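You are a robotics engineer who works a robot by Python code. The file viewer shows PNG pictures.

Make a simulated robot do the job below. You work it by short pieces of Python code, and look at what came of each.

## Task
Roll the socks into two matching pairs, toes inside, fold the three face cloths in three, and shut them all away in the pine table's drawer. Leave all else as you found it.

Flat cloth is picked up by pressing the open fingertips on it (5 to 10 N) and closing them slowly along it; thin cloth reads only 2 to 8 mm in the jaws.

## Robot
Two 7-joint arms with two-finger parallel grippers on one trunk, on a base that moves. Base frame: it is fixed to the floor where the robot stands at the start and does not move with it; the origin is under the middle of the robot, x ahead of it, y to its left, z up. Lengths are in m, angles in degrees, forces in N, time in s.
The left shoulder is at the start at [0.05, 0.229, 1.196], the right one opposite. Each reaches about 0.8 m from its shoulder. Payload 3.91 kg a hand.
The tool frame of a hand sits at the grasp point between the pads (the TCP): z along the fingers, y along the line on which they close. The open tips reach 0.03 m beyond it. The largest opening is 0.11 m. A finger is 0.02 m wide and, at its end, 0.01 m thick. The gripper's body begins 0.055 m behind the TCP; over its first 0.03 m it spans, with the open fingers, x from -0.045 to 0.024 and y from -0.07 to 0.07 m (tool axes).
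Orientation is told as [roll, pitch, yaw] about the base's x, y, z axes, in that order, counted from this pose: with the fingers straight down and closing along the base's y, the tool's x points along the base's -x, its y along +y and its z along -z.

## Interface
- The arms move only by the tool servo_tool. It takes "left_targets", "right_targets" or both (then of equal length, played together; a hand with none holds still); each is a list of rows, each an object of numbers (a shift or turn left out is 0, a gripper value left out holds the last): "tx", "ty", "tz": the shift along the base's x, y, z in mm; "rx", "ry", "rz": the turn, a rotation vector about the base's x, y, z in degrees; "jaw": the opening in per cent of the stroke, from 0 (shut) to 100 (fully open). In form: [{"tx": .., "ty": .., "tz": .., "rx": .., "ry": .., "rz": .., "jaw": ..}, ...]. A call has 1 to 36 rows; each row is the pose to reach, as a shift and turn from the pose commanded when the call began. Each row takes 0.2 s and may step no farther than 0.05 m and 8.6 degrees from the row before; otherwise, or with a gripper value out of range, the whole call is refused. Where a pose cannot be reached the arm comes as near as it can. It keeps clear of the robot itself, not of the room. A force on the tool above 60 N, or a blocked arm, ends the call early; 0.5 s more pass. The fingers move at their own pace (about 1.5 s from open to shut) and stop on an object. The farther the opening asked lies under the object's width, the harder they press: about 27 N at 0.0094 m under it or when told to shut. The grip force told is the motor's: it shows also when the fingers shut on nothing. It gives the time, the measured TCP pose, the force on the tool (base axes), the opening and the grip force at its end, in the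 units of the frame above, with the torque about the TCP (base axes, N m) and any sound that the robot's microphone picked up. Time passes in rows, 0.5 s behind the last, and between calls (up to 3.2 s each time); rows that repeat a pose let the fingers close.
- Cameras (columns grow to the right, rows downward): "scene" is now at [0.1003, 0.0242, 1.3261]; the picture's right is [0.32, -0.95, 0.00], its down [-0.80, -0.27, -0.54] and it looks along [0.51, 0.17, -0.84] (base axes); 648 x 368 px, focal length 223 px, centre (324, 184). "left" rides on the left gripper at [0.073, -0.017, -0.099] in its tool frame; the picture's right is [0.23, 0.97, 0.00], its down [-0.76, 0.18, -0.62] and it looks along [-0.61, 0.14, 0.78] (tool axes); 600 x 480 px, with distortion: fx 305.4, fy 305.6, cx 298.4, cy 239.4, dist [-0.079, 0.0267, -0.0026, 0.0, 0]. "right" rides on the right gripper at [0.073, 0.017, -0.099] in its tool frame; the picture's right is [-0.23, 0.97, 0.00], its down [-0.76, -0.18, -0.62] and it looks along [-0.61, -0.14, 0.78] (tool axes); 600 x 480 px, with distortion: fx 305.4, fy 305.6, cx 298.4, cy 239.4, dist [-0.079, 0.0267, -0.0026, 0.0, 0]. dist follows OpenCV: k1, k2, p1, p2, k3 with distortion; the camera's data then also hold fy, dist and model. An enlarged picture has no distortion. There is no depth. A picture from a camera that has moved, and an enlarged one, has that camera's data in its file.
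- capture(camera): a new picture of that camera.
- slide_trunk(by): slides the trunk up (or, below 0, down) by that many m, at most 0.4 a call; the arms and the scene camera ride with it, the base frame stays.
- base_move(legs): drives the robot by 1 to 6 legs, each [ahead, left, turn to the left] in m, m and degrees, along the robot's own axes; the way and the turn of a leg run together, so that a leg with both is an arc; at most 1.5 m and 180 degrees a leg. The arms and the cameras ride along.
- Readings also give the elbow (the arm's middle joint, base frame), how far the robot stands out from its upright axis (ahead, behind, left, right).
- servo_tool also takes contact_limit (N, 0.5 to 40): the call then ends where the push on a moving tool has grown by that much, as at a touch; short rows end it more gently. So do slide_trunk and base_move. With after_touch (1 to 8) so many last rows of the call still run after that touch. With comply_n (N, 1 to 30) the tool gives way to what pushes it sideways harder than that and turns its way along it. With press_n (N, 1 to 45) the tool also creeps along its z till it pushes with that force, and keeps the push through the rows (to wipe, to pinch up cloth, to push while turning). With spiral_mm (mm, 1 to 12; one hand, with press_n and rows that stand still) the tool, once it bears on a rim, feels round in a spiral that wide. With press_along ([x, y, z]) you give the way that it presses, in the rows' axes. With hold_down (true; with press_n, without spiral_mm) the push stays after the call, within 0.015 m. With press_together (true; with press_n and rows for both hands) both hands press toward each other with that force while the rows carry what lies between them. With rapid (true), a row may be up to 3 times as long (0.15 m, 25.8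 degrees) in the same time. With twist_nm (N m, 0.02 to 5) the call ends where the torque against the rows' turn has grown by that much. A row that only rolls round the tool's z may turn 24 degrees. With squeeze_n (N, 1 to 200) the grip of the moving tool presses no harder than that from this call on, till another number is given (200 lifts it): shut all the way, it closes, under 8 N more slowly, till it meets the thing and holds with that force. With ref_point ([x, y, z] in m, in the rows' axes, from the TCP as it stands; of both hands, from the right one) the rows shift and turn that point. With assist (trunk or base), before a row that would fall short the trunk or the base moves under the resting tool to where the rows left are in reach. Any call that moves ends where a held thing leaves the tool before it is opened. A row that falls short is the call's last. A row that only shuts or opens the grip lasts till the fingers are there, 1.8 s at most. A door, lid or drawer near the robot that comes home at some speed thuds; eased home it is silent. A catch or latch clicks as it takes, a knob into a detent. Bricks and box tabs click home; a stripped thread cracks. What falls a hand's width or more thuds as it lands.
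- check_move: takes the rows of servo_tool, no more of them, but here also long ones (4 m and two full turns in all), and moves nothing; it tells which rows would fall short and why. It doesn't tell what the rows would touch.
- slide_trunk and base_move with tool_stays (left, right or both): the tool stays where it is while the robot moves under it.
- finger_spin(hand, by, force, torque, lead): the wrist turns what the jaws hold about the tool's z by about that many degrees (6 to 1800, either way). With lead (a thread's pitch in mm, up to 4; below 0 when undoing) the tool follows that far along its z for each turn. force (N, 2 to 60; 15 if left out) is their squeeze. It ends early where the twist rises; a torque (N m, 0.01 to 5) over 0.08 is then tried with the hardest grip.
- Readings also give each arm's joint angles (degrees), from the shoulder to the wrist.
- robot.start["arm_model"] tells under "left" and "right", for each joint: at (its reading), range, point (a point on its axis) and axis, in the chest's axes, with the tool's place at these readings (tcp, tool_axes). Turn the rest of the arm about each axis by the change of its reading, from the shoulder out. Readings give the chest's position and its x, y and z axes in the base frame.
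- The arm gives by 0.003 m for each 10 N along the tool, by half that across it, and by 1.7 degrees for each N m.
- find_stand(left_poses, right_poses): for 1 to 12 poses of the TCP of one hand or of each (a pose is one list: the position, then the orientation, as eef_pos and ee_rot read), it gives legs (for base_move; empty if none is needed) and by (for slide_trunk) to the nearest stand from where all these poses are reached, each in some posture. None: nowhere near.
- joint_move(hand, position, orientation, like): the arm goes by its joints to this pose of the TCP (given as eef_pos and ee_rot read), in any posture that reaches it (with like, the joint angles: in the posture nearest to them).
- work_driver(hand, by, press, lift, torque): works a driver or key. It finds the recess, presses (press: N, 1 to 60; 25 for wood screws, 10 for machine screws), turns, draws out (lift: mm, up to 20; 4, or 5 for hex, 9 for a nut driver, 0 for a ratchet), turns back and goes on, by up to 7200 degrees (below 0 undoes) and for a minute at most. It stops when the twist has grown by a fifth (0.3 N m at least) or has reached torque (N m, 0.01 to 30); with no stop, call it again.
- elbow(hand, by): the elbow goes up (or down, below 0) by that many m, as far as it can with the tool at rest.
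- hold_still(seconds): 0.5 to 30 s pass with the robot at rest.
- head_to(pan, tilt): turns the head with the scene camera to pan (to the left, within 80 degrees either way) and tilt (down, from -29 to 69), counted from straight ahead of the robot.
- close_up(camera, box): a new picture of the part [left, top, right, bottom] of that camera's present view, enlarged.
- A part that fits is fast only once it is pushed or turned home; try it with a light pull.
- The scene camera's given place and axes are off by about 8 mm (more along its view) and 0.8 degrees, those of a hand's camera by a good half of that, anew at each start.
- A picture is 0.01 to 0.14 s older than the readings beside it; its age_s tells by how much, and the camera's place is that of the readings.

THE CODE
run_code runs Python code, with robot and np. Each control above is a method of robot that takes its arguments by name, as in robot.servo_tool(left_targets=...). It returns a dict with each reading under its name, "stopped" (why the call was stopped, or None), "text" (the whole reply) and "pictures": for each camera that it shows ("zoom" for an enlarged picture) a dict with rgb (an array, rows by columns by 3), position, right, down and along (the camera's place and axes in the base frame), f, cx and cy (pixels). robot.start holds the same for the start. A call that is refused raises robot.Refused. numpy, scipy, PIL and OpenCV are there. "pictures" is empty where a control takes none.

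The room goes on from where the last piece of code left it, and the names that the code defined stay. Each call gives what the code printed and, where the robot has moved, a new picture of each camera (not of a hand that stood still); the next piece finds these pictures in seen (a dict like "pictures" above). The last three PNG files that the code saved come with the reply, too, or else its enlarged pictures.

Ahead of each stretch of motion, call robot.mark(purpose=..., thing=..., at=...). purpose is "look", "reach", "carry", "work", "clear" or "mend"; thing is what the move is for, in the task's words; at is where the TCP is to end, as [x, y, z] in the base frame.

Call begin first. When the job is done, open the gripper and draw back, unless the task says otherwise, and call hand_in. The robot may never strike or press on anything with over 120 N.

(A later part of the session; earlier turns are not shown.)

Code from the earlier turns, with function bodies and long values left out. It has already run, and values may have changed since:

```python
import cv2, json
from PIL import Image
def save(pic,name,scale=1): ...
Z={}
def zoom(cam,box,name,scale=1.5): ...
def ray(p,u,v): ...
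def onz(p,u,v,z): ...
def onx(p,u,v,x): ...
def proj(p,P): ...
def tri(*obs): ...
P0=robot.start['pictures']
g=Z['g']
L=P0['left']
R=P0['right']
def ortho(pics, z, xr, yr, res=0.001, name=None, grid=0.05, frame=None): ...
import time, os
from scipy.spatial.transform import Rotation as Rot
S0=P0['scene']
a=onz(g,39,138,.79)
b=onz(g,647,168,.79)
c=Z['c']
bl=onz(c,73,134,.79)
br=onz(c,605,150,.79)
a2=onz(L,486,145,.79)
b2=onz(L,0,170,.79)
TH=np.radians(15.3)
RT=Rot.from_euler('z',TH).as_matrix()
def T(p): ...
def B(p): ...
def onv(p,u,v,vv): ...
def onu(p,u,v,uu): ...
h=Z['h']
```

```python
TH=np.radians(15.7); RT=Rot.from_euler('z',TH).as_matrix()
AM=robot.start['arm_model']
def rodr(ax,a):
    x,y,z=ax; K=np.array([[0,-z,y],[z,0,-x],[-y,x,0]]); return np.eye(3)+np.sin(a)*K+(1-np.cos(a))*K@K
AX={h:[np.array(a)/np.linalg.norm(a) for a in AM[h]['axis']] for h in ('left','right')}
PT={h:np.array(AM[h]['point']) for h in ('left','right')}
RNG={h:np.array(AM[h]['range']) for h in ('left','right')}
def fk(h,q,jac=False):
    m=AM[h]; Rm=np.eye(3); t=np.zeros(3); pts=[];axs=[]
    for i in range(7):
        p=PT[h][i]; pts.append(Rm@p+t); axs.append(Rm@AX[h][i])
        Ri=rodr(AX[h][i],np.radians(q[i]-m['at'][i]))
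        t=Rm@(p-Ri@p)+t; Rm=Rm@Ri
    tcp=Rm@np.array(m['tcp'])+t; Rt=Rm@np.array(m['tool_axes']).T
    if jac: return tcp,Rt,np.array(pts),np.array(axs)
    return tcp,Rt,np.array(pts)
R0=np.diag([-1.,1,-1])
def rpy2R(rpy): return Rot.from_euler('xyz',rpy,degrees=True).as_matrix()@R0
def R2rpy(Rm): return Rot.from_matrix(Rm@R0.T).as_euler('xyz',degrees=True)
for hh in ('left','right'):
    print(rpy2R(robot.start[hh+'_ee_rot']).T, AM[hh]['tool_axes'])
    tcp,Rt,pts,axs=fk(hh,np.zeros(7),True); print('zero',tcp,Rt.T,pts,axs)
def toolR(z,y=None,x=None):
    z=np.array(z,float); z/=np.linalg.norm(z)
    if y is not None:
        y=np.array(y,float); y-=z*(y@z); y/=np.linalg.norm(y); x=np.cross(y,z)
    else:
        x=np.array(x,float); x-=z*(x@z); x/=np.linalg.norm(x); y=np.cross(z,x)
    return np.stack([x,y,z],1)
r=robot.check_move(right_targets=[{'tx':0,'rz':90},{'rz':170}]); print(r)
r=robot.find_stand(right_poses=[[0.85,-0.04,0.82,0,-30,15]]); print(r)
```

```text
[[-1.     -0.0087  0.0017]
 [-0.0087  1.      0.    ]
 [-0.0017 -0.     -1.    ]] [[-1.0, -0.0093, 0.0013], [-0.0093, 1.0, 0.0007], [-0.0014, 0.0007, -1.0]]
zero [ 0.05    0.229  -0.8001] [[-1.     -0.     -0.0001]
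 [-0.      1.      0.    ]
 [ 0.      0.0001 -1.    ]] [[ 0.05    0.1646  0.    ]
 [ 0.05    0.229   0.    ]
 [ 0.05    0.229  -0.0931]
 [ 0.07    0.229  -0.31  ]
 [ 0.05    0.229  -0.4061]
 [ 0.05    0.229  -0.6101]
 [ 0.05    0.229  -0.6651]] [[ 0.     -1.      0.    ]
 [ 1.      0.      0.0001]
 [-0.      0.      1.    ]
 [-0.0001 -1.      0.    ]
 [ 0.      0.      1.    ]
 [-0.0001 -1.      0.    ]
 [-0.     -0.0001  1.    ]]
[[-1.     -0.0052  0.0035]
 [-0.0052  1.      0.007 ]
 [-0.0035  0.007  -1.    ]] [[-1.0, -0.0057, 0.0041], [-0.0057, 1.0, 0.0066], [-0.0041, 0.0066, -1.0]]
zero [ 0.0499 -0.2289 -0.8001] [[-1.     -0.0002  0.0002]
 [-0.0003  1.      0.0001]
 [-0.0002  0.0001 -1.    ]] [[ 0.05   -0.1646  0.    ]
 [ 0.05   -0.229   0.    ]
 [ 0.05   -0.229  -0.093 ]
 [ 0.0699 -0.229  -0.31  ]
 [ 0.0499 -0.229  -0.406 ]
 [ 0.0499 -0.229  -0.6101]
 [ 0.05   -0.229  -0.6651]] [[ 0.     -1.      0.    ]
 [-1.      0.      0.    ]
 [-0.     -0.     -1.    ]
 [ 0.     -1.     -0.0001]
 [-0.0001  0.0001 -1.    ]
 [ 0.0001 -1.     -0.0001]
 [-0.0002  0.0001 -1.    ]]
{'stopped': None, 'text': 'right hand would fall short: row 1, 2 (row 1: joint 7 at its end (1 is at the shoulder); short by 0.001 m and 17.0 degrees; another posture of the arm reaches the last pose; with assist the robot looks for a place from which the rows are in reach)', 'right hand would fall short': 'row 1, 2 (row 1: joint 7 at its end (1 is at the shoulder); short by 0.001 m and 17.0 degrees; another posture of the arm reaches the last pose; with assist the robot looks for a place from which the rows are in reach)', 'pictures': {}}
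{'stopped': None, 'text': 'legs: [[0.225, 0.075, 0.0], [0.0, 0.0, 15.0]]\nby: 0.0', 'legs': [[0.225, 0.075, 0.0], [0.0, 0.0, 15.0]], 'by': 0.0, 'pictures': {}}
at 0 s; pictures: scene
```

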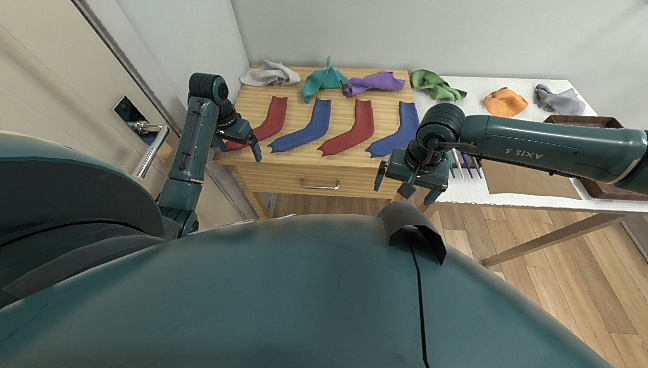

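```python
lib=r'''
import numpy as np
from scipy.spatial.transform import Rotation as Rot, Slerp
def Ry(a): c,s=np.cos(a),np.sin(a); return np.array([[c,0,s],[0,1,0],[-s,0,c]])
def Rx(a): c,s=np.cos(a),np.sin(a); return np.array([[1,0,0],[0,c,-s],[0,s,c]])
def Rz(a): c,s=np.cos(a),np.sin(a); return np.array([[c,-s,0],[s,c,0],[0,0,1]])
LIM=np.array([[-66,170],[-23,147],[-147,147],[2,144],[-164,164],[-115,115],[-172,172.]])
L1=np.hypot(.31,.02); L2=np.hypot(.30,.02); A1=np.arctan2(.02,.31); A2=np.arctan2(.02,.30)
MIR=np.diag([1.,-1,1])
def ik(h,p,Rt,sw):
    """p,Rt in chest frame; sw swivel deg (0 = elbow lowest, + = outward). returns list of q, elbow"""
    if h=='right': p=MIR@p; Rt=MIR@Rt@MIR
    S=np.array([.05,.229,0]); W=p-0.19*Rt[:,2]; d=W-S; D=np.linalg.norm(d)
    if D>L1+L2-1e-4 or D<0.1: return [],None
    n=d/D
    inner=np.arccos((L1**2+L2**2-D*D)/(2*L1*L2)); q4=np.pi-inner+A1+A2
    a=(L1**2-L2**2+D*D)/(2*D); r=np.sqrt(L1**2-a*a)
    e1=np.array([0,0,-1.]); e1=e1-n*(e1@n); e1/=np.linalg.norm(e1); e2=np.cross(n,e1)
    E=S+a*n+r*(np.cos(np.radians(sw))*e1+np.sin(np.radians(sw))*e2)
    e0=np.array([.02,0,-.31]); w0=e0+Ry(-q4)@np.array([-.02,0,-.30])
    def fr(a,b):
        a=a/np.linalg.norm(a); c=np.cross(a,b); c/=np.linalg.norm(c); return np.stack([a,c,np.cross(a,c)],1)
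    Ru=fr(E-S,d)@fr(e0,w0).T
    y,x,z=Rot.from_matrix(Ru).as_euler('YXZ')
    sh=[(-y,x,z),(-(y+np.pi),np.pi-x,z+np.pi)]
    Rw=(Ru@Ry(-q4)).T@Rt@np.diag([-1.,1,-1])
    a5,a6,a7=Rot.from_matrix(Rw).as_euler('ZYZ')
    out=[]
    for s in sh:
        for w in ((a5,-a6,a7),(a5+np.pi,a6,a7+np.pi)):
            q=(np.degrees([*s,q4,*w])+180)%360-180
            out.append(q)
    if h=='right': E=MIR@E
    return out,E
def margin(q): return float(np.min(np.minimum(q-LIM[:,0],LIM[:,1]-q)))
'''
open('kin.py','w').write(lib); exec(lib)
import warnings; warnings.filterwarnings('ignore')
def swivel(h,q):
    tcp,Rt,pts=fk(h,q); E=pts[3].copy(); W=pts[5].copy()
    if h=='right': E=MIR@E; W=MIR@W
    S=np.array([.05,.229,0]); n=(W-S)/np.linalg.norm(W-S)
    e1=np.array([0,0,-1.]); e1=e1-n*(e1@n); e1/=np.linalg.norm(e1); e2=np.cross(n,e1)
    return np.degrees(np.arctan2((E-S)@e2,(E-S)@e1))
for hh in ('left','right'):
    q=np.array(AM[hh]['at']); tcp,Rt,pts=fk(hh,q); sw=swivel(hh,q); print(sw,q); print(ik(hh,tcp,Rt,sw))
def stand(u,v,hd,z=1.196):
    return (np.array([u,v,z]),Rz(np.radians(hd)))
def scan(h,st,p,Rt,sws=range(-20,111,10),show=True):
    c,Rc=st; res=[]
    for sw in sws:
        qs,E=ik(h,Rc.T@(np.array(p,float)-c),Rc.T@Rt,sw)
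        for q in qs:
            if margin(q)>0: res.append((sw,q,Rc@E+c))
    if show:
        if not res: print('  none')
        for sw,q,E in res: print('  ',sw,np.round(q).astype(int),'m%.0f'%margin(q),'E',np.round(E,2))
    return res
def tilt(t,az=0): t=np.radians(t); az=np.radians(az); return np.array([np.sin(t)*np.cos(az),np.sin(t)*np.sin(az),-np.cos(t)])
st=stand(.13,-.02,0,1.15)
print('R blue2 cuff'); scan('right',st,[.79,-.27,.815],toolR(tilt(35),y=[0,-1,0]))
print('R blue1 cuff'); scan('right',st,[.79,.05,.815],toolR(tilt(45),y=[0,-1,0]));
```

```text
19.577523132429732 [  15.03   22.02   10.14   96.38   19.94 -114.69   -7.11]
([array([  15.028 ,   22.0178,   10.1427,   96.383 ,   19.9333, -114.6894,
         -7.1111]), array([  15.028 ,   22.0178,   10.1427,   96.383 , -160.0667,  114.6894,
        172.8889]), array([-164.972 ,  157.9822, -169.8573,   96.383 ,   19.9333, -114.6894,
         -7.1111]), array([-164.972 ,  157.9822, -169.8573,   96.383 , -160.0667,  114.6894,
        172.8889])], array([ 0.1432,  0.3485, -0.2712]))
95.0512540665749 [  82.55   26.84 -102.67  103.56 -100.18   75.8  -101.66]
([array([  82.537 ,   26.8492, -102.6665,  103.567 ,   79.8051,  -75.8011,
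         78.3397]), array([  82.537 ,   26.8492, -102.6665,  103.567 , -100.1949,   75.8011,
       -101.6603]), array([-97.463 , 153.1508,  77.3335, 103.567 ,  79.8051, -75.8011,
        78.3397]), array([ -97.463 ,  153.1508,   77.3335,  103.567 , -100.1949,   75.8011,
       -101.6603])], array([ 0.3324, -0.3516, -0.0414]))
R blue2 cuff
   -20 [ 40  -9  19  66 -11 -68 166] m6 E [ 0.39 -0.21  0.93]
   -10 [ 38  -4  10  66  -5 -69 172] m0 E [ 0.39 -0.23  0.92]
   20 [  39   12  -15   66   14  -68 -171] m1 E [ 0.39 -0.31  0.93]
   30 [  41   17  -24   66   20  -66 -165] m7 E [ 0.39 -0.33  0.94]
   30 [  41   17  -24   66 -160   66   15] m4 E [ 0.39 -0.33  0.94]
   40 [  44   22  -33   66   26  -64 -159] m13 E [ 0.39 -0.35  0.95]
   40 [  44   22  -33   66 -154   64   21] m10 E [ 0.39 -0.35  0.95]
   50 [  47   26  -43   66   32  -61 -154] m18 E [ 0.4  -0.37  0.97]
   50 [  47   26  -43   66 -148   61   26] m16 E [ 0.4  -0.37  0.97]
   60 [  52   30  -54   66   37  -58 -148] m24 E [ 0.41 -0.39  0.99]
   60 [  52   30  -54   66 -143   58   32] m21 E [ 0.41 -0.39  0.99]
   70 [  57   32  -65   66   43  -54 -143] m29 E [ 0.41 -0.4   1.01]
   70 [  57   32  -65   66 -137   54   37] m27 E [ 0.41 -0.4   1.01]
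   80 [  63   34  -77   66   48  -51 -138] m34 E [ 0.42 -0.41  1.03]
   80 [  63   34  -77   66 -132   51   42] m32 E [ 0.42 -0.41  1.03]
   90 [  70   35  -89   66   53  -46 -134] m38 E [ 0.43 -0.41  1.06]
   90 [  70   35  -89   66 -127   46   46] m37 E [ 0.43 -0.41  1.06]
   100 [  76   34 -101   66   58  -42 -129] m43 E [ 0.44 -0.41  1.08]
   100 [  76   34 -101   66 -122   42   51] m42 E [ 0.44 -0.41  1.08]
   110 [  82   33 -113   66   63  -37 -125] m34 E [ 0.45 -0.4   1.11]
   110 [  82   33 -113   66 -117   37   55] m34 E [ 0.45 -0.4   1.11]
R blue1 cuff
   20 [  53  -21  -38   33  -14  -53 -130] m2 E [ 0.42 -0.13  0.99]
   30 [  55  -19  -47   33   -7  -53 -126] m4 E [ 0.42 -0.14  0.99]
   40 [  57  -17  -56   33    1  -53 -123] m6 E [ 0.43 -0.14  1.  ]
   50 [  59  -16  -65   33    8  -53 -119] m7 E [ 0.44 -0.15  1.01]
   60 [  62  -15  -74   33   16  -53 -116] m8 E [ 0.44 -0.15  1.02]
   70 [  65  -14  -83   33   23  -52 -112] m9 E [ 0.45 -0.15  1.03]
   70 [  65  -14  -83   33 -157   52   68] m7 E [ 0.45 -0.15  1.03]
   80 [  68  -14  -92   33   31  -50 -109] m9 E [ 0.45 -0.15  1.04]
   80 [  68  -14  -92   33 -149   50   71] m9 E [ 0.45 -0.15  1.04]
   90 [  71  -14 -101   33   38  -49 -106] m9 E [ 0.46 -0.15  1.05]
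   90 [  71  -14 -101   33 -142   49   74] m9 E [ 0.46 -0.15  1.05]
   100 [  73  -15 -110   33   46  -47 -103] m8 E [ 0.46 -0.15  1.06]
   100 [  73  -15 -110   33 -134   47   77] m8 E [ 0.46 -0.15  1.06]
   110 [  76  -16 -118   33   54  -45 -100] m7 E [ 0.46 -0.15  1.07]
   110 [  76  -16 -118   33 -126   45   80] m7 E [ 0.46 -0.15  1.07]
at 0 s; pictures: none, as the robot has not moved
```

```python
ST=dict(robot.start)
LOG=[]
def upd(r):
    for k,v in r.items():
        if k not in ('pictures',): ST[k]=v
    LOG.append({k:v for k,v in r.items() if k!='pictures'})
    return r
def pose(h):
    "TCP in table axes"
    return T(ST[h+'_eef_pos']), RT.T@rpy2R(ST[h+'_ee_rot'])
def cur_stand():
    return T(ST['chest position']), RT.T@np.array(ST['chest axes']).T
def show(r=None):
    if r is not None and r.get('stopped'): print('STOPPED:',r['stopped'])
    for h in ('left','right'):
        p,Rm=pose(h)
        print(h,'p',p,'z',np.round(Rm[:,2],2),'x',np.round(Rm[:,0],2),'open',ST[h+'_opening'],'grip',ST[h+'_grasp_force'],'F',np.round(T(ST[h+'_wrist_force']),1),'q',np.round(ST[h+'_joint angles']).astype(int),'E',np.round(T(ST[h+'_elbow']),3),'sw %.0f'%swivel(h,np.array(ST[h+'_joint angles'])))
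    print('t',ST['time_s'],'chest',T(ST['chest position']),'hd',ST['robot x, y, heading'],'out',ST['stands out'])
    if r is not None:
        known=('_eef_pos','_ee_rot','_wrist_force','_torque','_opening','_grasp_force','_joint angles','_elbow','time_s','chest','robot x','stands out','head pan','trunk travel')
        for l in r['text'].split('\n'):
            if not any(k in l.split(':')[0] for k in known): print('  >',l)
def seg_n(a,b,step,rstep):
    d=np.linalg.norm(b[0]-a[0]); an=np.degrees(Rot.from_matrix(b[1]@a[1].T).magnitude())
    return max(1,int(np.ceil(d/step-1e-6)),int(np.ceil(an/rstep-1e-6)))
def plan(left=None,right=None,step=0.03,rstep=7.5,ns=None,start=None):
    """waypoints (p,R,jaw) in table axes, None = keep. Same count for both hands."""
    W={h:w for h,w in (('left',left),('right',right)) if w is not None}
    K={}
    for h,w in W.items():
        p,Rm=pose(h) if start is None or h not in start else start[h]
        k=[(p,Rm,JAW[h])]
        for x in w:
            x=tuple(x)+(None,)*(3-len(x))
            k.append((k[-1][0] if x[0] is None else np.array(x[0],float),k[-1][1] if x[1] is None else x[1],k[-1][2] if x[2] is None else x[2]))
        K[h]=k
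    out={h:[] for h in K}; m=len(next(iter(K.values())))
    for i in range(1,m):
        n=max(seg_n(K[h][i-1],K[h][i],step,rstep) for h in K)
        if ns and ns[i-1]: n=max(n,ns[i-1])
        for h in K:
            a,b=K[h][i-1],K[h][i]; rv=Rot.from_matrix(b[1]@a[1].T).as_rotvec()
            for j in range(1,n+1):
                f=j/n; out[h].append((a[0]+(b[0]-a[0])*f,Rot.from_rotvec(rv*f).as_matrix()@a[1],a[2]+(b[2]-a[2])*f))
    return out
JAW={'left':100.,'right':100.}
def torows(h,ps):
    p0,R0_=pose(h); rows=[]
    for p,Rm,j in ps:
        d=B(p-p0)*1000; rv=np.degrees(B(Rot.from_matrix(Rm@R0_.T).as_rotvec()))
        rows.append(dict(tx=float(d[0]),ty=float(d[1]),tz=float(d[2]),rx=float(rv[0]),ry=float(rv[1]),rz=float(rv[2]),jaw=float(np.clip(j,0,100))))
    return rows
def check(pl):
    out=[]
    n=len(next(iter(pl.values()))); idx=np.unique(np.round(np.linspace(0,n-1,min(n,36))).astype(int))
    r=robot.check_move(**{h+'_targets':torows(h,[ps[i] for i in idx]) for h,ps in pl.items()})
    print(n,'rows;',r['text']); return r
def run(pl,quiet=False,**kw):
    n=len(next(iter(pl.values()))); i=0
    while i<n:
        k=min(36,n-i)
        r=upd(robot.servo_tool(**{h+'_targets':torows(h,ps[i:i+k]) for h,ps in pl.items()},**kw))
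        for h,ps in pl.items(): JAW[h]=ps[i+k-1][2]
        i+=k
        if r['stopped']: break
    if not quiet or r['stopped']: show(r)
    return r
def mark(purpose,thing,p): robot.mark(purpose=purpose,thing=thing,at=[float(x) for x in B(p)])
def track(h,ps,sw=None,st=None,q0=None,every=3):
    "predict joints along a path at a fixed swivel"
    c,Rc=st or cur_stand(); q=np.array(ST[h+'_joint angles'] if q0 is None else q0,float)
    if sw is None: sw=swivel(h,q)
    for i,(p,Rm,j) in enumerate(ps):
        qs,E=ik(h,Rc.T@(p-c),Rc.T@Rm,sw)
        if not qs: print(i,'out of reach'); continue
        qs=[q+((x-q+180)%360-180) for x in qs]; q=min(qs,key=lambda x:np.abs(x-q).sum())
        if i%every==0 or i==len(ps)-1: print(i,np.round(q).astype(int),'m%.0f'%margin(q),'E',np.round(Rc@E+c,2),'W',np.round(p-0.19*Rm[:,2],2))
    return q
show()
pl=plan(left=[([.515,.22,.87],toolR(tilt(12,-10),y=[.17,1,0])),([.53,.12,.92],toolR(tilt(30,-15),y=[.26,1,0]))],
        right=[([.375,-.18,.90],toolR(tilt(0),y=[1,.3,0])),([.385,-.19,.92],toolR(tilt(0),y=[.27,-1,0]))])
check(pl); track('left',pl['left']); track('right',pl['right'])
```

```text
left p [0.5108 0.2642 0.8429] z [-0.  0. -1.] x [-0.97  0.26  0.  ] open 0.11 grip 0.0 F [0. 0. 0.] q [  15   22   10   96   20 -115   -7] E [0.232 0.296 0.925] sw 20
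right p [ 0.3735 -0.1772  0.8893] z [-0.    0.01 -1.  ] x [-0.96  0.27  0.  ] open 0.11 grip 0.1 F [0. 0. 0.] q [  82   27 -103  104 -100   76 -102] E [ 0.224 -0.429  1.155] sw 95
t 0.0 chest [-0.0002 -0.0002  1.196 ] hd [0.0029, -0.001, -0.1] out [0.47, 0.3, 0.46, 0.41]
21 rows; every row is in reach
0 [  15   22   10   98   20 -114   -6] m1 E [0.23 0.3  0.92] W [0.51 0.26 1.04]
3 [  13   21    9  102   21 -112   -1] m3 E [0.22 0.29 0.92] W [0.49 0.25 1.05]
6 [  12   21    7  106   20 -110    4] m5 E [0.22 0.29 0.92] W [0.48 0.23 1.05]
9 [  12   20    5  110   20 -108    7] m7 E [0.22 0.29 0.92] W [0.47 0.21 1.06]
12 [  13   19    2  112   19 -106    9] m9 E [0.22 0.28 0.92] W [0.46 0.19 1.07]
15 [  13   19   -1  114   18 -103   11] m12 E [0.22 0.28 0.91] W [0.45 0.18 1.08]
18 [  14   18   -4  116   16 -101   13] m14 E [0.22 0.27 0.91] W [0.44 0.16 1.08]
20 [ 14  18  -6 117  15 -99  14] m16 E [0.22 0.27 0.91] W [0.44 0.14 1.08]
0 [  83   27 -103  104 -100   76  -94] m39 E [ 0.22 -0.43  1.16] W [ 0.37 -0.18  1.08]
3 [  83   27 -102  104 -100   76  -73] m39 E [ 0.22 -0.43  1.16] W [ 0.37 -0.18  1.08]
6 [  84   27 -102  104  -99   77  -51] m38 E [ 0.22 -0.43  1.16] W [ 0.37 -0.18  1.09]
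9 [  84   27 -102  104  -99   77  -30] m38 E [ 0.22 -0.43  1.16] W [ 0.38 -0.18  1.09]
12 [  84   28 -101  104  -98   78  -10] m37 E [ 0.22 -0.43  1.16] W [ 0.38 -0.18  1.1 ]
15 [  85   28 -101  104  -98   78   11] m37 E [ 0.22 -0.43  1.17] W [ 0.38 -0.19  1.1 ]
18 [  85   28 -101  103  -97   78   31] m37 E [ 0.22 -0.43  1.17] W [ 0.38 -0.19  1.11]
20 [  86   28 -100  103  -97   79   45] m36 E [ 0.22 -0.43  1.17] W [ 0.38 -0.19  1.11]
at 0 s; pictures: scene
```

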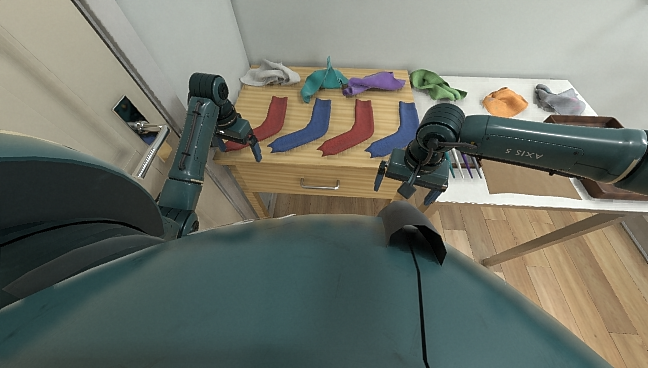

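```python
pl=plan(left=[([.515,.22,.875],toolR(tilt(12,-10),y=[.17,1,0])),([.52,.12,.92],toolR(tilt(30,-15),y=[.26,1,0]))],
        right=[([.375,-.18,.90],toolR(tilt(0),y=[1,.1,0])),([.385,-.19,.92],toolR(tilt(0),y=[0,-1,0]))],rstep=8.2)
mark('reach','socks',[.52,.12,.92])
t0=time.time(); r=run(pl); print(time.time()-t0)
```

```text
left p [0.5196 0.1197 0.9203] z [ 0.49 -0.13 -0.86] x [-0.84  0.21 -0.5 ] open 0.11 grip 0.2 F [-0.3 -0.7 -0.2] q [  12    9   -1  120    9 -101    6] E [0.206 0.232 0.901] sw 10
right p [ 0.3852 -0.1902  0.9195] z [-0.  0. -1.] x [ 1.  0. -0.] open 0.11 grip 0.0 F [ 0.2  0.  -0.2] q [  77   29  -90  103 -102   86   58] E [ 0.214 -0.436  1.132] sw 85
t 4.8 chest [-0.0002 -0.0002  1.1956] hd [0.0029, -0.001, -0.1] out [0.53, 0.3, 0.33, 0.42]
  > left joints allow a turn about the tool's z of: [230.0, -30.0]
  > right joints allow a turn about the tool's z of: [120.0, -230.0]
2.9301834106445312
at 5 s; pictures: scene, right, left
```

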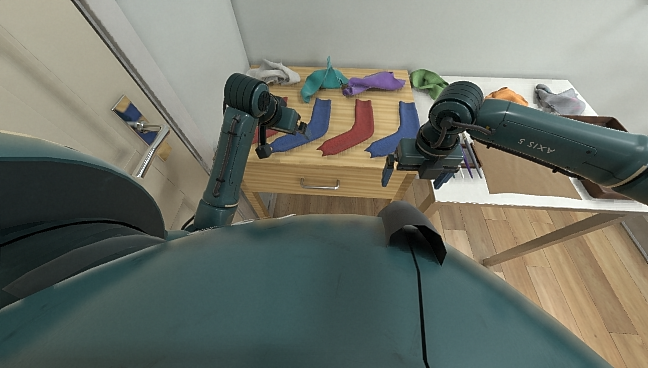

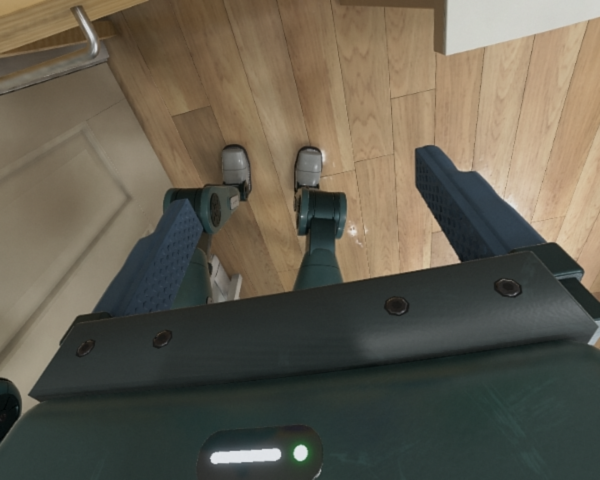

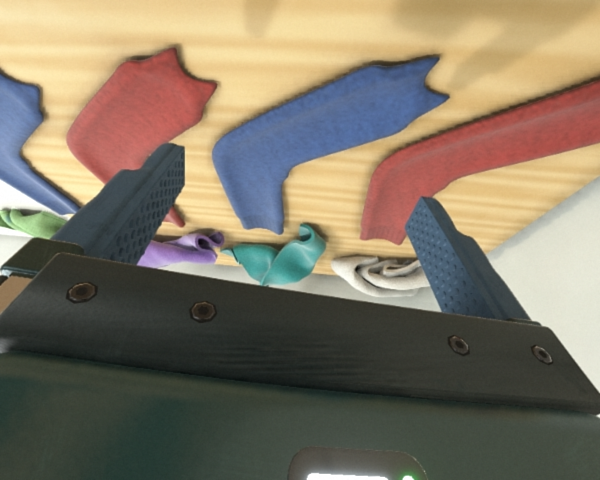

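```python
R1=seen['right'];L1p=seen['left'];S1=seen['scene']
print('toes',onz(R1,235,145,0.02),onz(R1,310,147,0.02))
for z in (.35,.45,.55): print('knees',z,onz(R1,185,188,z),onz(R1,322,192,z))
print('white corner',tri((R1,445,55),(P0['right'],203,227)), T(tri((R1,445,55),(P0['right'],203,227))[0]))
X,e=tri((R1,97,57),(P0['right'],497,121));print('handle',T(X),e)
zi=Z['i']
for n,a,b in [('red2 toe A',(297,623),(217,84)),('red2 toe B',(352,697),(177,47)),('blue2 toe A',(812,638),(41,87)),('blue1 cuff L',(292,66),(283,232)),('blue1 cuff R',(457,85),(245,231))]:
    X,e=tri((zi,a[0]/2,a[1]/2),(L1p,*b)); print(n,T(X),e)
for n,a,b in [('blue1 toe A',(575,150),(449,98)),('blue1 toe B',(605,214),(440,55))]:
    X,e=tri((g,a[0]/2,a[1]/2),(L1p,*b)); print(n,T(X),e)
X,e=tri((L,204,254),(L1p,449,98)); print('blue1 toe A, left twice',T(X),e)
print(ST['trunk travel left (down, up)'])
Z['l']=zoom('left',[130,190,450,300],'zl.png',2)
Z['m']=zoom('right',[130,100,400,320],'zm.png',1.5)
Z['n']=zoom('scene',[380,170,480,270],'zn.png',1.5)
```

```text
toes [0.0945 0.1212 0.02  ] [ 0.0988 -0.1329  0.02  ]
knees 0.35 [0.1117 0.1906 0.35  ] [ 0.1158 -0.1523  0.35  ]
knees 0.45 [0.1696 0.1507 0.45  ] [ 0.1731 -0.1409  0.45  ]
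knees 0.55 [0.2274 0.1108 0.55  ] [ 0.2304 -0.1295  0.55  ]
white corner (array([ 0.474 , -0.1788,  0.7647]), [0.005456150651806161, 0.005456150651806134]) [ 0.408  -0.3004  0.7647]
handle [ 0.464  -0.0234  0.715 ] [0.0012218905249972076, 0.00122189052499725]
red2 toe A [0.558  0.0444 0.7995] [0.0038281116188820046, 0.0038281116188821065]
red2 toe B [0.5286 0.0274 0.8025] [0.004261103210133583, 0.00426110321013351]
blue2 toe A [ 0.5619 -0.1025  0.7999] [0.0023942237512041948, 0.002394223751204205]
blue1 cuff L [0.8232 0.0648 0.7913] [0.0010915232419855207, 0.0010915232419856252]
blue1 cuff R [0.8093 0.0088 0.7989] [0.0017018178086694188, 0.001701817808669281]
blue1 toe A [0.4399 0.1459 0.9372] [0.004816111296385574, 0.0048161112963856344]
blue1 toe B [0.4445 0.1464 0.9143] [0.002350481597803282, 0.0023504815978032845]
blue1 toe A, left twice [0.557  0.2029 0.7984] [0.0008901112677776243, 0.0008901112677775403]
[-0.416, 0.087]
at 5 s; pictures: zl.png, zm.png, zn.png
```

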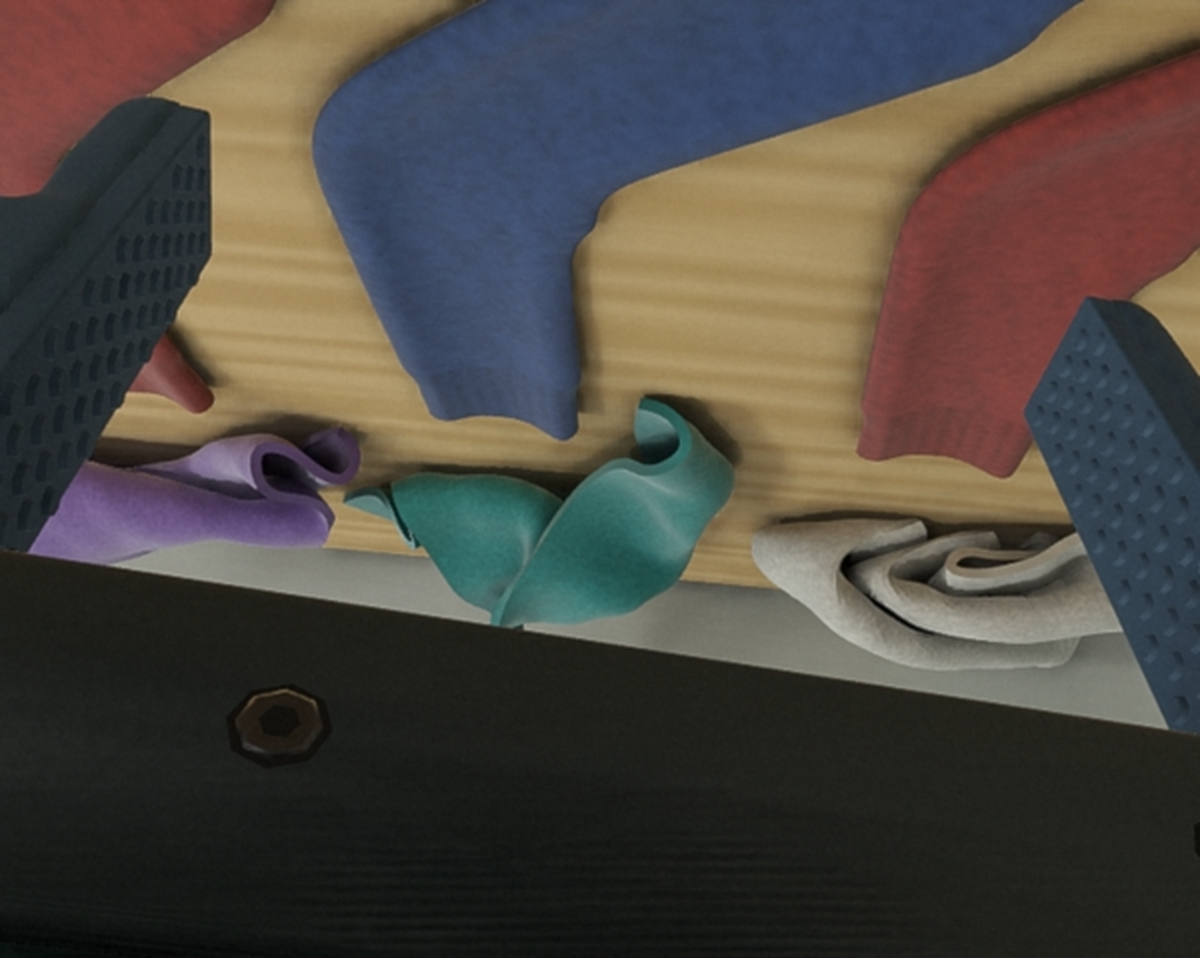

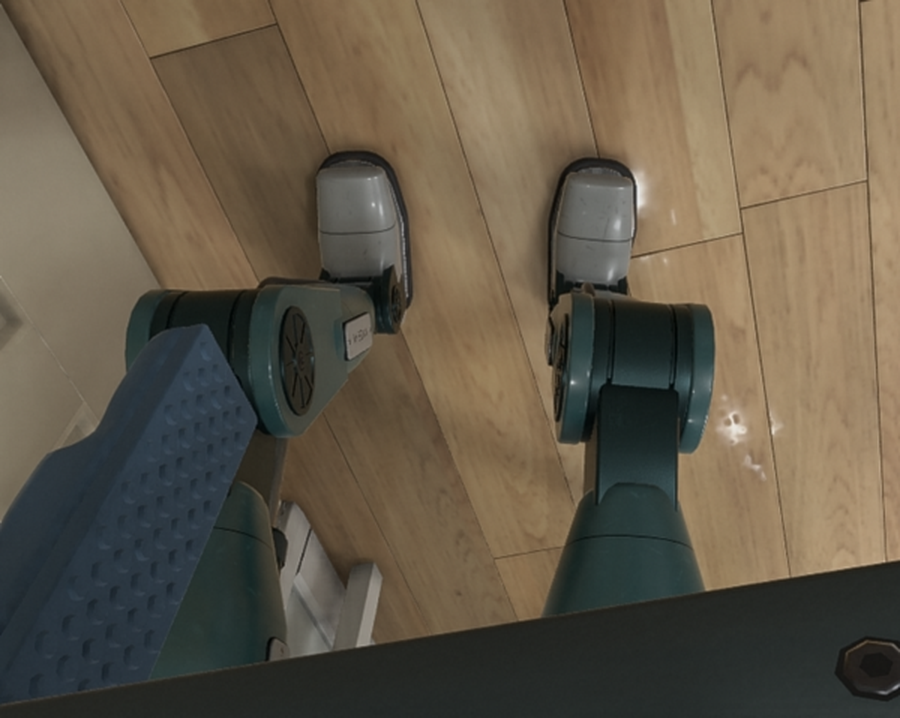

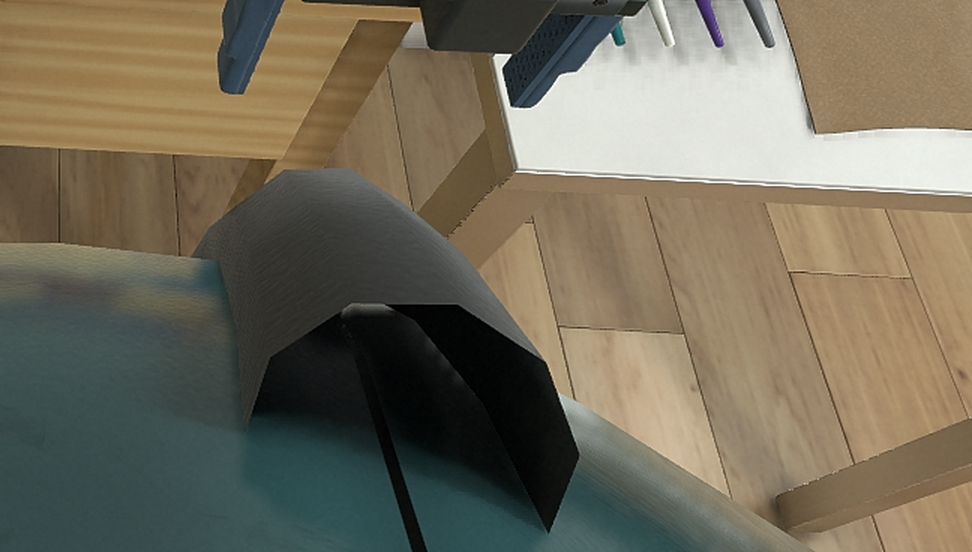

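```python
def leg_to(u,v,hd):
    x,y,h=ST['robot x, y, heading']; tgt=B([u,v,0]); d=Rz(-np.radians(h))@(tgt-np.array([x,y,0])); th=np.radians(hd+15.7-h)
    if abs(th)<1e-4: return [float(d[0]),float(d[1]),0.]
    V=np.array([[np.sin(th),-(1-np.cos(th))],[1-np.cos(th),np.sin(th)]])/th
    a=np.linalg.solve(V,d[:2]); return [float(a[0]),float(a[1]),float(np.degrees(th))]
lg=leg_to(.19,-.05,0); print(lg)
mark('reach','socks',[.61,-.13,.92])
r=upd(robot.base_move(legs=[lg])); show(r)
r=upd(robot.head_to(pan=3,tilt=52)); print(r['head pan, tilt'])
```

```text
[0.1929423346534055, -0.0220966337138629, 15.8]
left p [0.6541 0.2076 0.9196] z [ 0.5   0.   -0.87] x [-0.86 -0.02 -0.5 ] open 0.11 grip 0.1 F [ 0.1 -0.9 -0.5] q [  12    9   -1  119    9 -101    6] E [0.322 0.232 0.901] sw 10
right p [ 0.6077 -0.127   0.92  ] z [-0.  0. -1.] x [ 0.96  0.27 -0.  ] open 0.11 grip 0.1 F [ 0.   0.5 -0.2] q [  77   29  -90  103 -102   86   59] E [ 0.509 -0.41   1.132] sw 85
t 6.7 chest [ 0.1859 -0.0478  1.1957] hd [0.1917, 0.0067, 15.4] out [0.53, 0.3, 0.33, 0.42]
[3.2, 52.0]
at 8 s; pictures: scene, right, left
```

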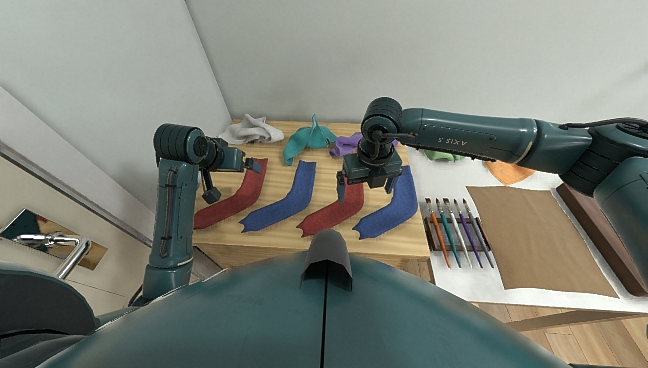

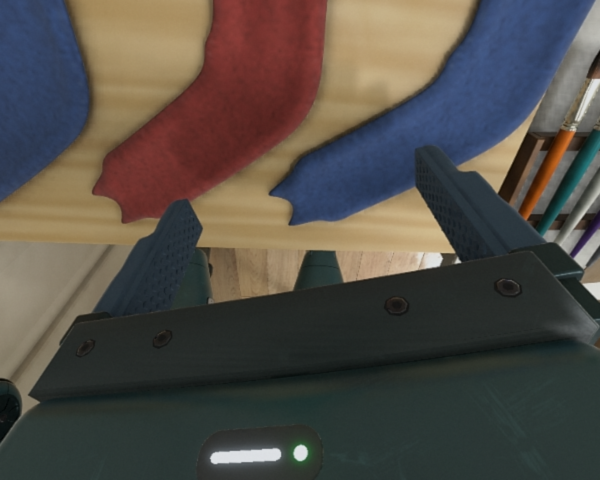

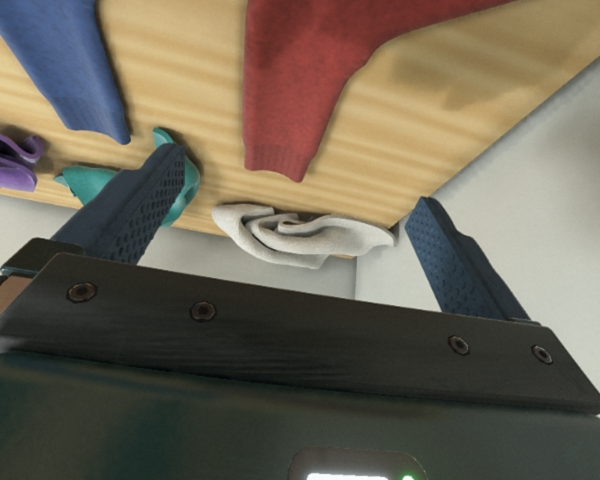

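```python
def tmap(pics,z=0.79,ur=(0.47,1.07),vr=(-0.35,0.42),res=0.0007,name='o.png',grid=0.05):
    return ortho(pics,z,ur,vr,res,name,grid,frame=B)
def tz(p,u,v,z): return T(onz(p,u,v,z))
def ttri(*o):
    X,e=tri(*o); return np.round(T(X),4),np.round(max(e),4)
S2=seen['scene'];R2=seen['right'];L2p=seen['left']
za=zoom('scene',[185,110,335,250],'t.png'); zb=zoom('scene',[285,110,440,250],'t.png')
tmap([S2,za,zb],0.795,name='o1.png'); tmap([R2],0.795,name='o2.png');tmap([L2p],0.795,name='o3.png')
print(ttri((R2,92,193),(L1p,217,84)),ttri((R2,122,223),(L1p,177,47)),ttri((R2,269,194),(L1p,41,87)))
print(ttri((R2,92,193),(zi,148.5,311.5)),ttri((R2,122,223),(zi,176,348.5)),ttri((R2,269,194),(zi,406,319)))
```

```text
(array([0.5513, 0.0453, 0.8003]), np.float64(0.0011)) (array([0.5227, 0.0279, 0.8019]), np.float64(0.0017)) (array([ 0.5578, -0.1038,  0.7998]), np.float64(0.0028))
(array([0.5549, 0.0419, 0.8068]), np.float64(0.0023)) (array([0.5272, 0.0244, 0.809 ]), np.float64(0.0025)) (array([ 0.5595, -0.1039,  0.8059]), np.float64(0.0023))
at 8 s; pictures: o1.png, o2.png, o3.png
```

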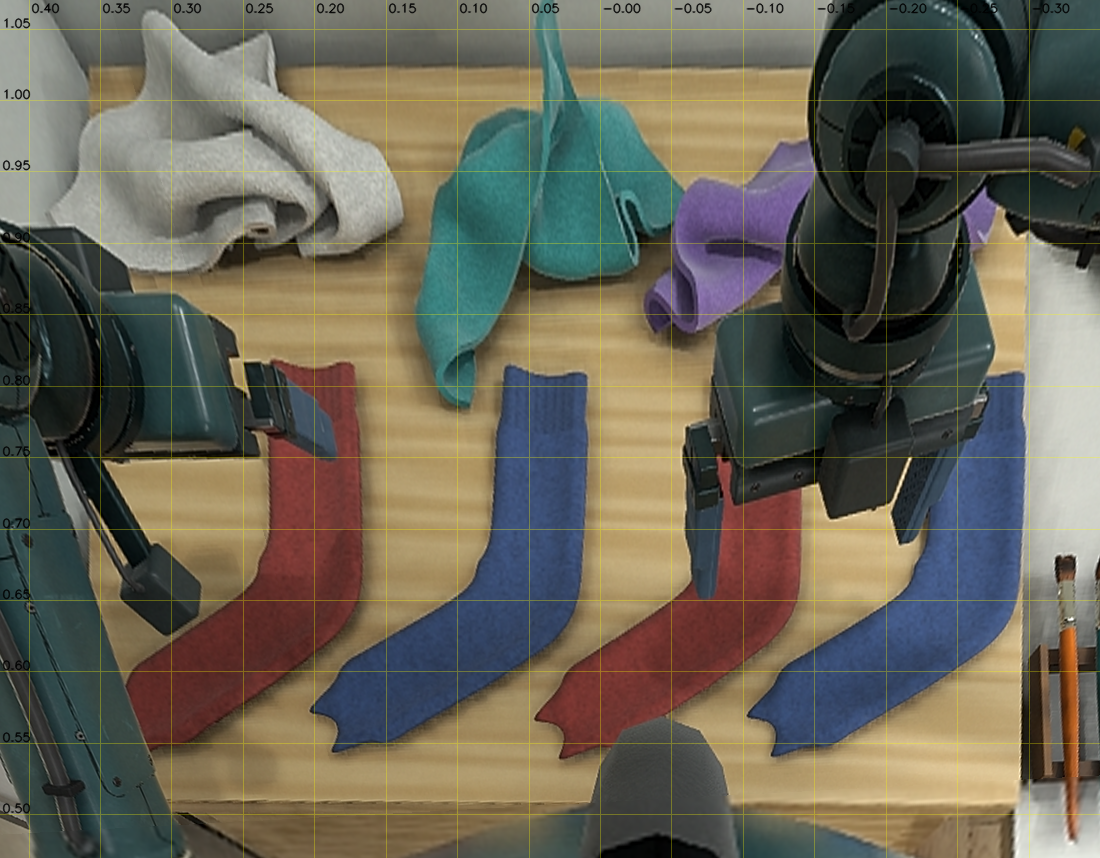

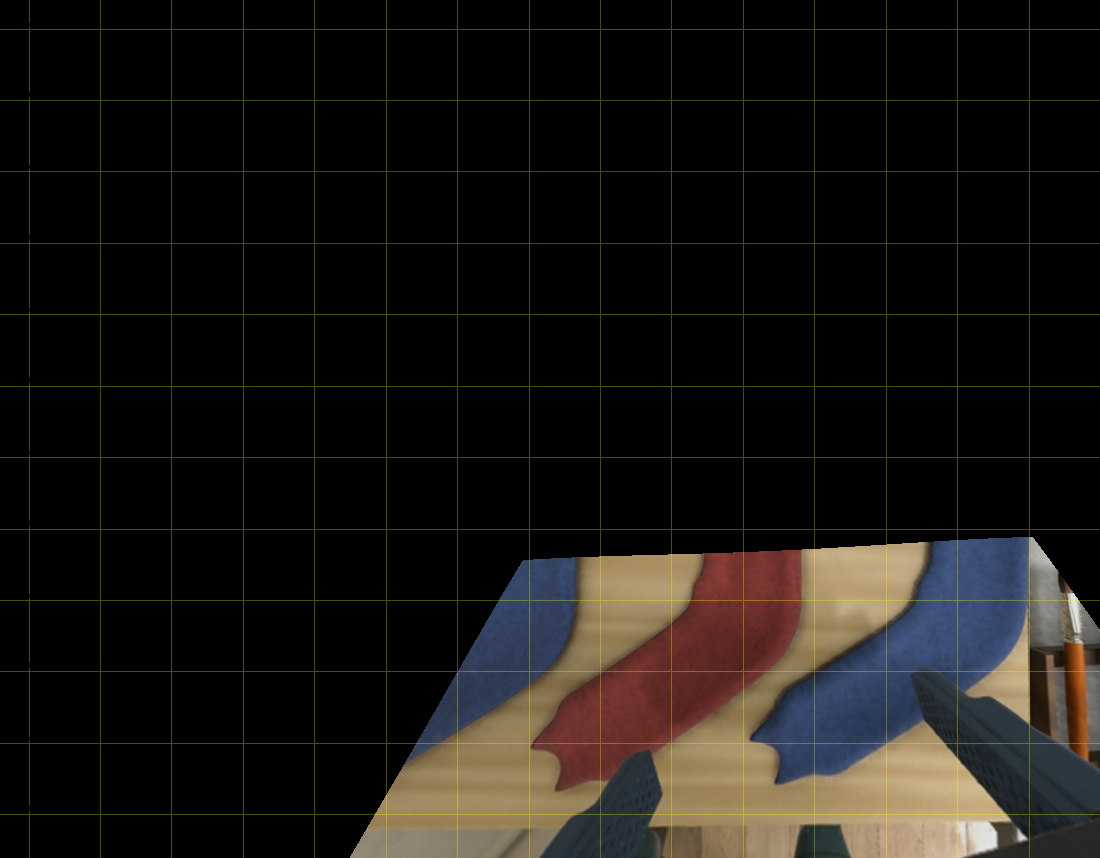

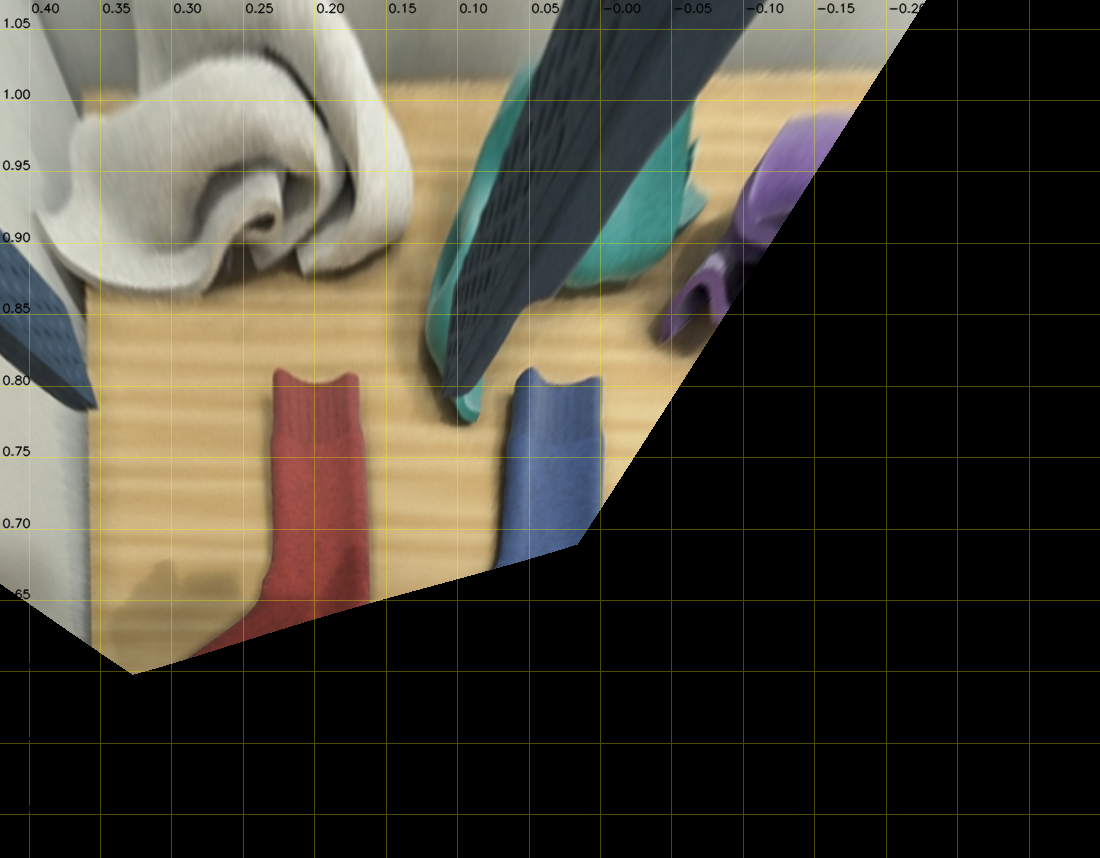

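```python
ZT=0.795
def tcp_at(tip,Rm): return np.array(tip,float)-0.03*Rm[:,2]
st=cur_stand()
RL=toolR(tilt(30,-58),y=[.85,.53,0]); RR=toolR(tilt(35,0),y=[0,-1,0])
for dv in (0,.305):
    print('left',dv); scan('left',st,tcp_at([.552,-.137+dv,.80],RL),RL,range(-10,61,10))
    print('right',dv); scan('right',st,tcp_at([.785,-.268+dv,.80],RR),RR,range(30,101,20))
pl=plan(left=[([.58,.05,.92],toolR(tilt(30,-30),y=[.5,.87,0]),85),(tcp_at([.552,-.137,.85],RL),RL,72)],right=[([.70,-.21,.91],toolR(tilt(18,0),y=[0,-1,0]),85),(tcp_at([.785,-.268,.85],RR),RR,72)])
check(pl); track('left',pl['left']); track('right',pl['right'])
```

```text
left 0
   -10 [  0 -11 -35 106   3 -85 -24] m12 E [0.26 0.11 0.89]
   0 [  5  -5 -41 106   8 -84 -16] m18 E [0.28 0.14 0.89]
   10 [ 11   1 -47 106  13 -83  -8] m24 E [0.31 0.17 0.89]
   20 [ 17   6 -53 106  18 -81   0] m29 E [0.34 0.2  0.9 ]
   30 [ 24  10 -61 106  22 -78   8] m33 E [0.37 0.22 0.92]
   30 [  24   10  -61  106 -158   78 -172] m0 E [0.37 0.22 0.92]
   40 [ 31  14 -68 106  26 -74  16] m37 E [0.4  0.24 0.94]
   40 [  31   14  -68  106 -154   74 -164] m8 E [0.4  0.24 0.94]
   50 [ 39  16 -76 106  30 -71  23] m38 E [0.43 0.25 0.96]
   50 [  39   16  -76  106 -150   71 -157] m14 E [0.43 0.25 0.96]
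   60 [ 47  17 -85 106  33 -66  31] m38 E [0.46 0.25 0.99]
   60 [  47   17  -85  106 -147   66 -149] m17 E [0.46 0.25 0.99]
right 0
   30 [  25   19  -24   86   14  -69 -157] m15 E [ 0.38 -0.37  0.94]
   50 [  34   30  -43   86   23  -65 -143] m29 E [ 0.4  -0.42  0.97]
   50 [  34   30  -43   86 -157   65   37] m7 E [ 0.4  -0.42  0.97]
   70 [  47   38  -65   86   31  -59 -129] m43 E [ 0.43 -0.45  1.03]
   70 [  47   38  -65   86 -149   59   51] m15 E [ 0.43 -0.45  1.03]
   90 [  64   41  -91   86   37  -51 -115] m56 E [ 0.46 -0.46  1.09]
   90 [  64   41  -91   86 -143   51   65] m21 E [ 0.46 -0.46  1.09]
left 0.305
   -10 [  -3  -10   23  120   23 -108  -74] m7 E [0.24 0.14 0.89]
   -10 [  -3  -10   23  120 -157  108  106] m7 E [0.24 0.14 0.89]
   0 [  -6   -2   17  120   30 -104  -65] m11 E [0.22 0.18 0.89]
   0 [  -6   -2   17  120 -150  104  115] m11 E [0.22 0.18 0.89]
   10 [ -8   6  12 120  36 -99 -58] m16 E [0.21 0.22 0.89]
   10 [  -8    6   12  120 -144   99  122] m16 E [0.21 0.22 0.89]
   20 [ -9  15   7 120  42 -94 -51] m21 E [0.21 0.26 0.9 ]
   20 [  -9   15    7  120 -138   94  129] m21 E [0.21 0.26 0.9 ]
   30 [-10  23   2 120  47 -87 -45] m24 E [0.21 0.3  0.91]
   30 [ -10   23    2  120 -133   87  135] m24 E [0.21 0.3  0.91]
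   40 [-10  32  -3 120  51 -81 -39] m24 E [0.21 0.34 0.93]
   40 [ -10   32   -3  120 -129   81  141] m24 E [0.21 0.34 0.93]
   50 [ -9  40  -9 120  54 -74 -33] m24 E [0.22 0.38 0.96]
   50 [  -9   40   -9  120 -126   74  147] m24 E [0.22 0.38 0.96]
   60 [ -6  49 -16 120  57 -67 -28] m24 E [0.23 0.41 0.99]
   60 [  -6   49  -16  120 -123   67  152] m20 E [0.23 0.41 0.99]
right 0.305
   30 [  45  -15  -53   50    0  -68 -126] m8 E [ 0.46 -0.18  1.  ]
   50 [  53  -11  -70   50   14  -67 -116] m12 E [ 0.48 -0.2   1.02]
   70 [  61   -9  -86   50   29  -64 -107] m14 E [ 0.5  -0.21  1.05]
   70 [  61   -9  -86   50 -151   64   73] m13 E [ 0.5  -0.21  1.05]
   90 [  70  -10 -103   50   43  -59 -100] m13 E [ 0.52 -0.21  1.09]
   90 [  70  -10 -103   50 -137   59   80] m13 E [ 0.52 -0.21  1.09]
13 rows; every row is in reach
0 [  11    9   -4  122    9 -102    5] m13 E [0.31 0.23 0.9 ] W [0.55 0.19 1.08]
3 [   8    8  -14  128   12 -103    2] m12 E [0.3  0.22 0.89] W [0.52 0.13 1.08]
6 [   8    6  -26  128   12 -102    0] m13 E [0.3  0.21 0.89] W [0.5  0.08 1.08]
9 [ 10   3 -37 121  13 -97  -2] m18 E [0.31 0.19 0.89] W [0.49 0.02 1.06]
12 [ 14  -1 -46 112  14 -92  -6] m22 E [0.32 0.16 0.9 ] W [ 0.49 -0.04  1.04]
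0 [  76   31  -89  103 -105   85   59] m30 E [ 0.5  -0.42  1.13] W [ 0.61 -0.14  1.11]
3 [  75   37  -88  102 -114   80   61] m35 E [ 0.49 -0.45  1.13] W [ 0.63 -0.18  1.1 ]
6 [  72   40  -86   99 -123   74   62] m41 E [ 0.47 -0.46  1.12] W [ 0.64 -0.22  1.08]
9 [  68   42  -85   96 -131   67   61] m33 E [ 0.46 -0.47  1.11] W [ 0.65 -0.24  1.06]
12 [  64   44  -84   92 -140   58   60] m24 E [ 0.45 -0.48  1.09] W [ 0.66 -0.27  1.03]
at 8 s; pictures: scene
```

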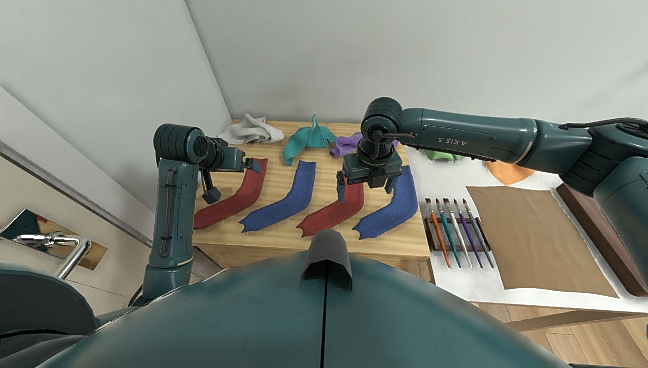

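```python
RL=toolR(tilt(23,-58),y=[.85,.53,0])
pl=plan(left=[([.59,.04,.91],toolR(tilt(26,-30),y=[.5,.87,0]),85),(tcp_at([.550,-.135,.84],RL),RL,72)],right=[([.70,-.21,.91],toolR(tilt(18,0),y=[0,-1,0]),85),(tcp_at([.785,-.268,.84],RR),RR,72)],step=.035)
mark('reach','blue sock',pl['left'][-1][0])
r=run(pl)
```

```text
left p [ 0.5439 -0.1253  0.868 ] z [ 0.21 -0.33 -0.92] x [-0.49  0.78 -0.39] open 0.079 grip 0.1 F [-0.  -0.5 -0.5] q [ 16  -4 -46 108  13 -99  -6] E [0.335 0.143 0.903] sw 9
right p [ 0.7672 -0.2685  0.864 ] z [ 0.57 -0.   -0.82] x [ 0.82 -0.    0.57] open 0.079 grip 0.0 F [-0.4  0.7  0.1] q [  68   43  -91   90 -139   55   64] E [ 0.458 -0.475  1.106] sw 90
t 10.7 chest [ 0.1861 -0.0479  1.1952] hd [0.1914, 0.0036, 15.7] out [0.61, 0.3, 0.3, 0.49]
  > left joints allow a turn about the tool's z of: [280.0, 0.0]
  > right joints allow a turn about the tool's z of: [150.0, -270.0]
at 11 s; pictures: scene, right, left
```

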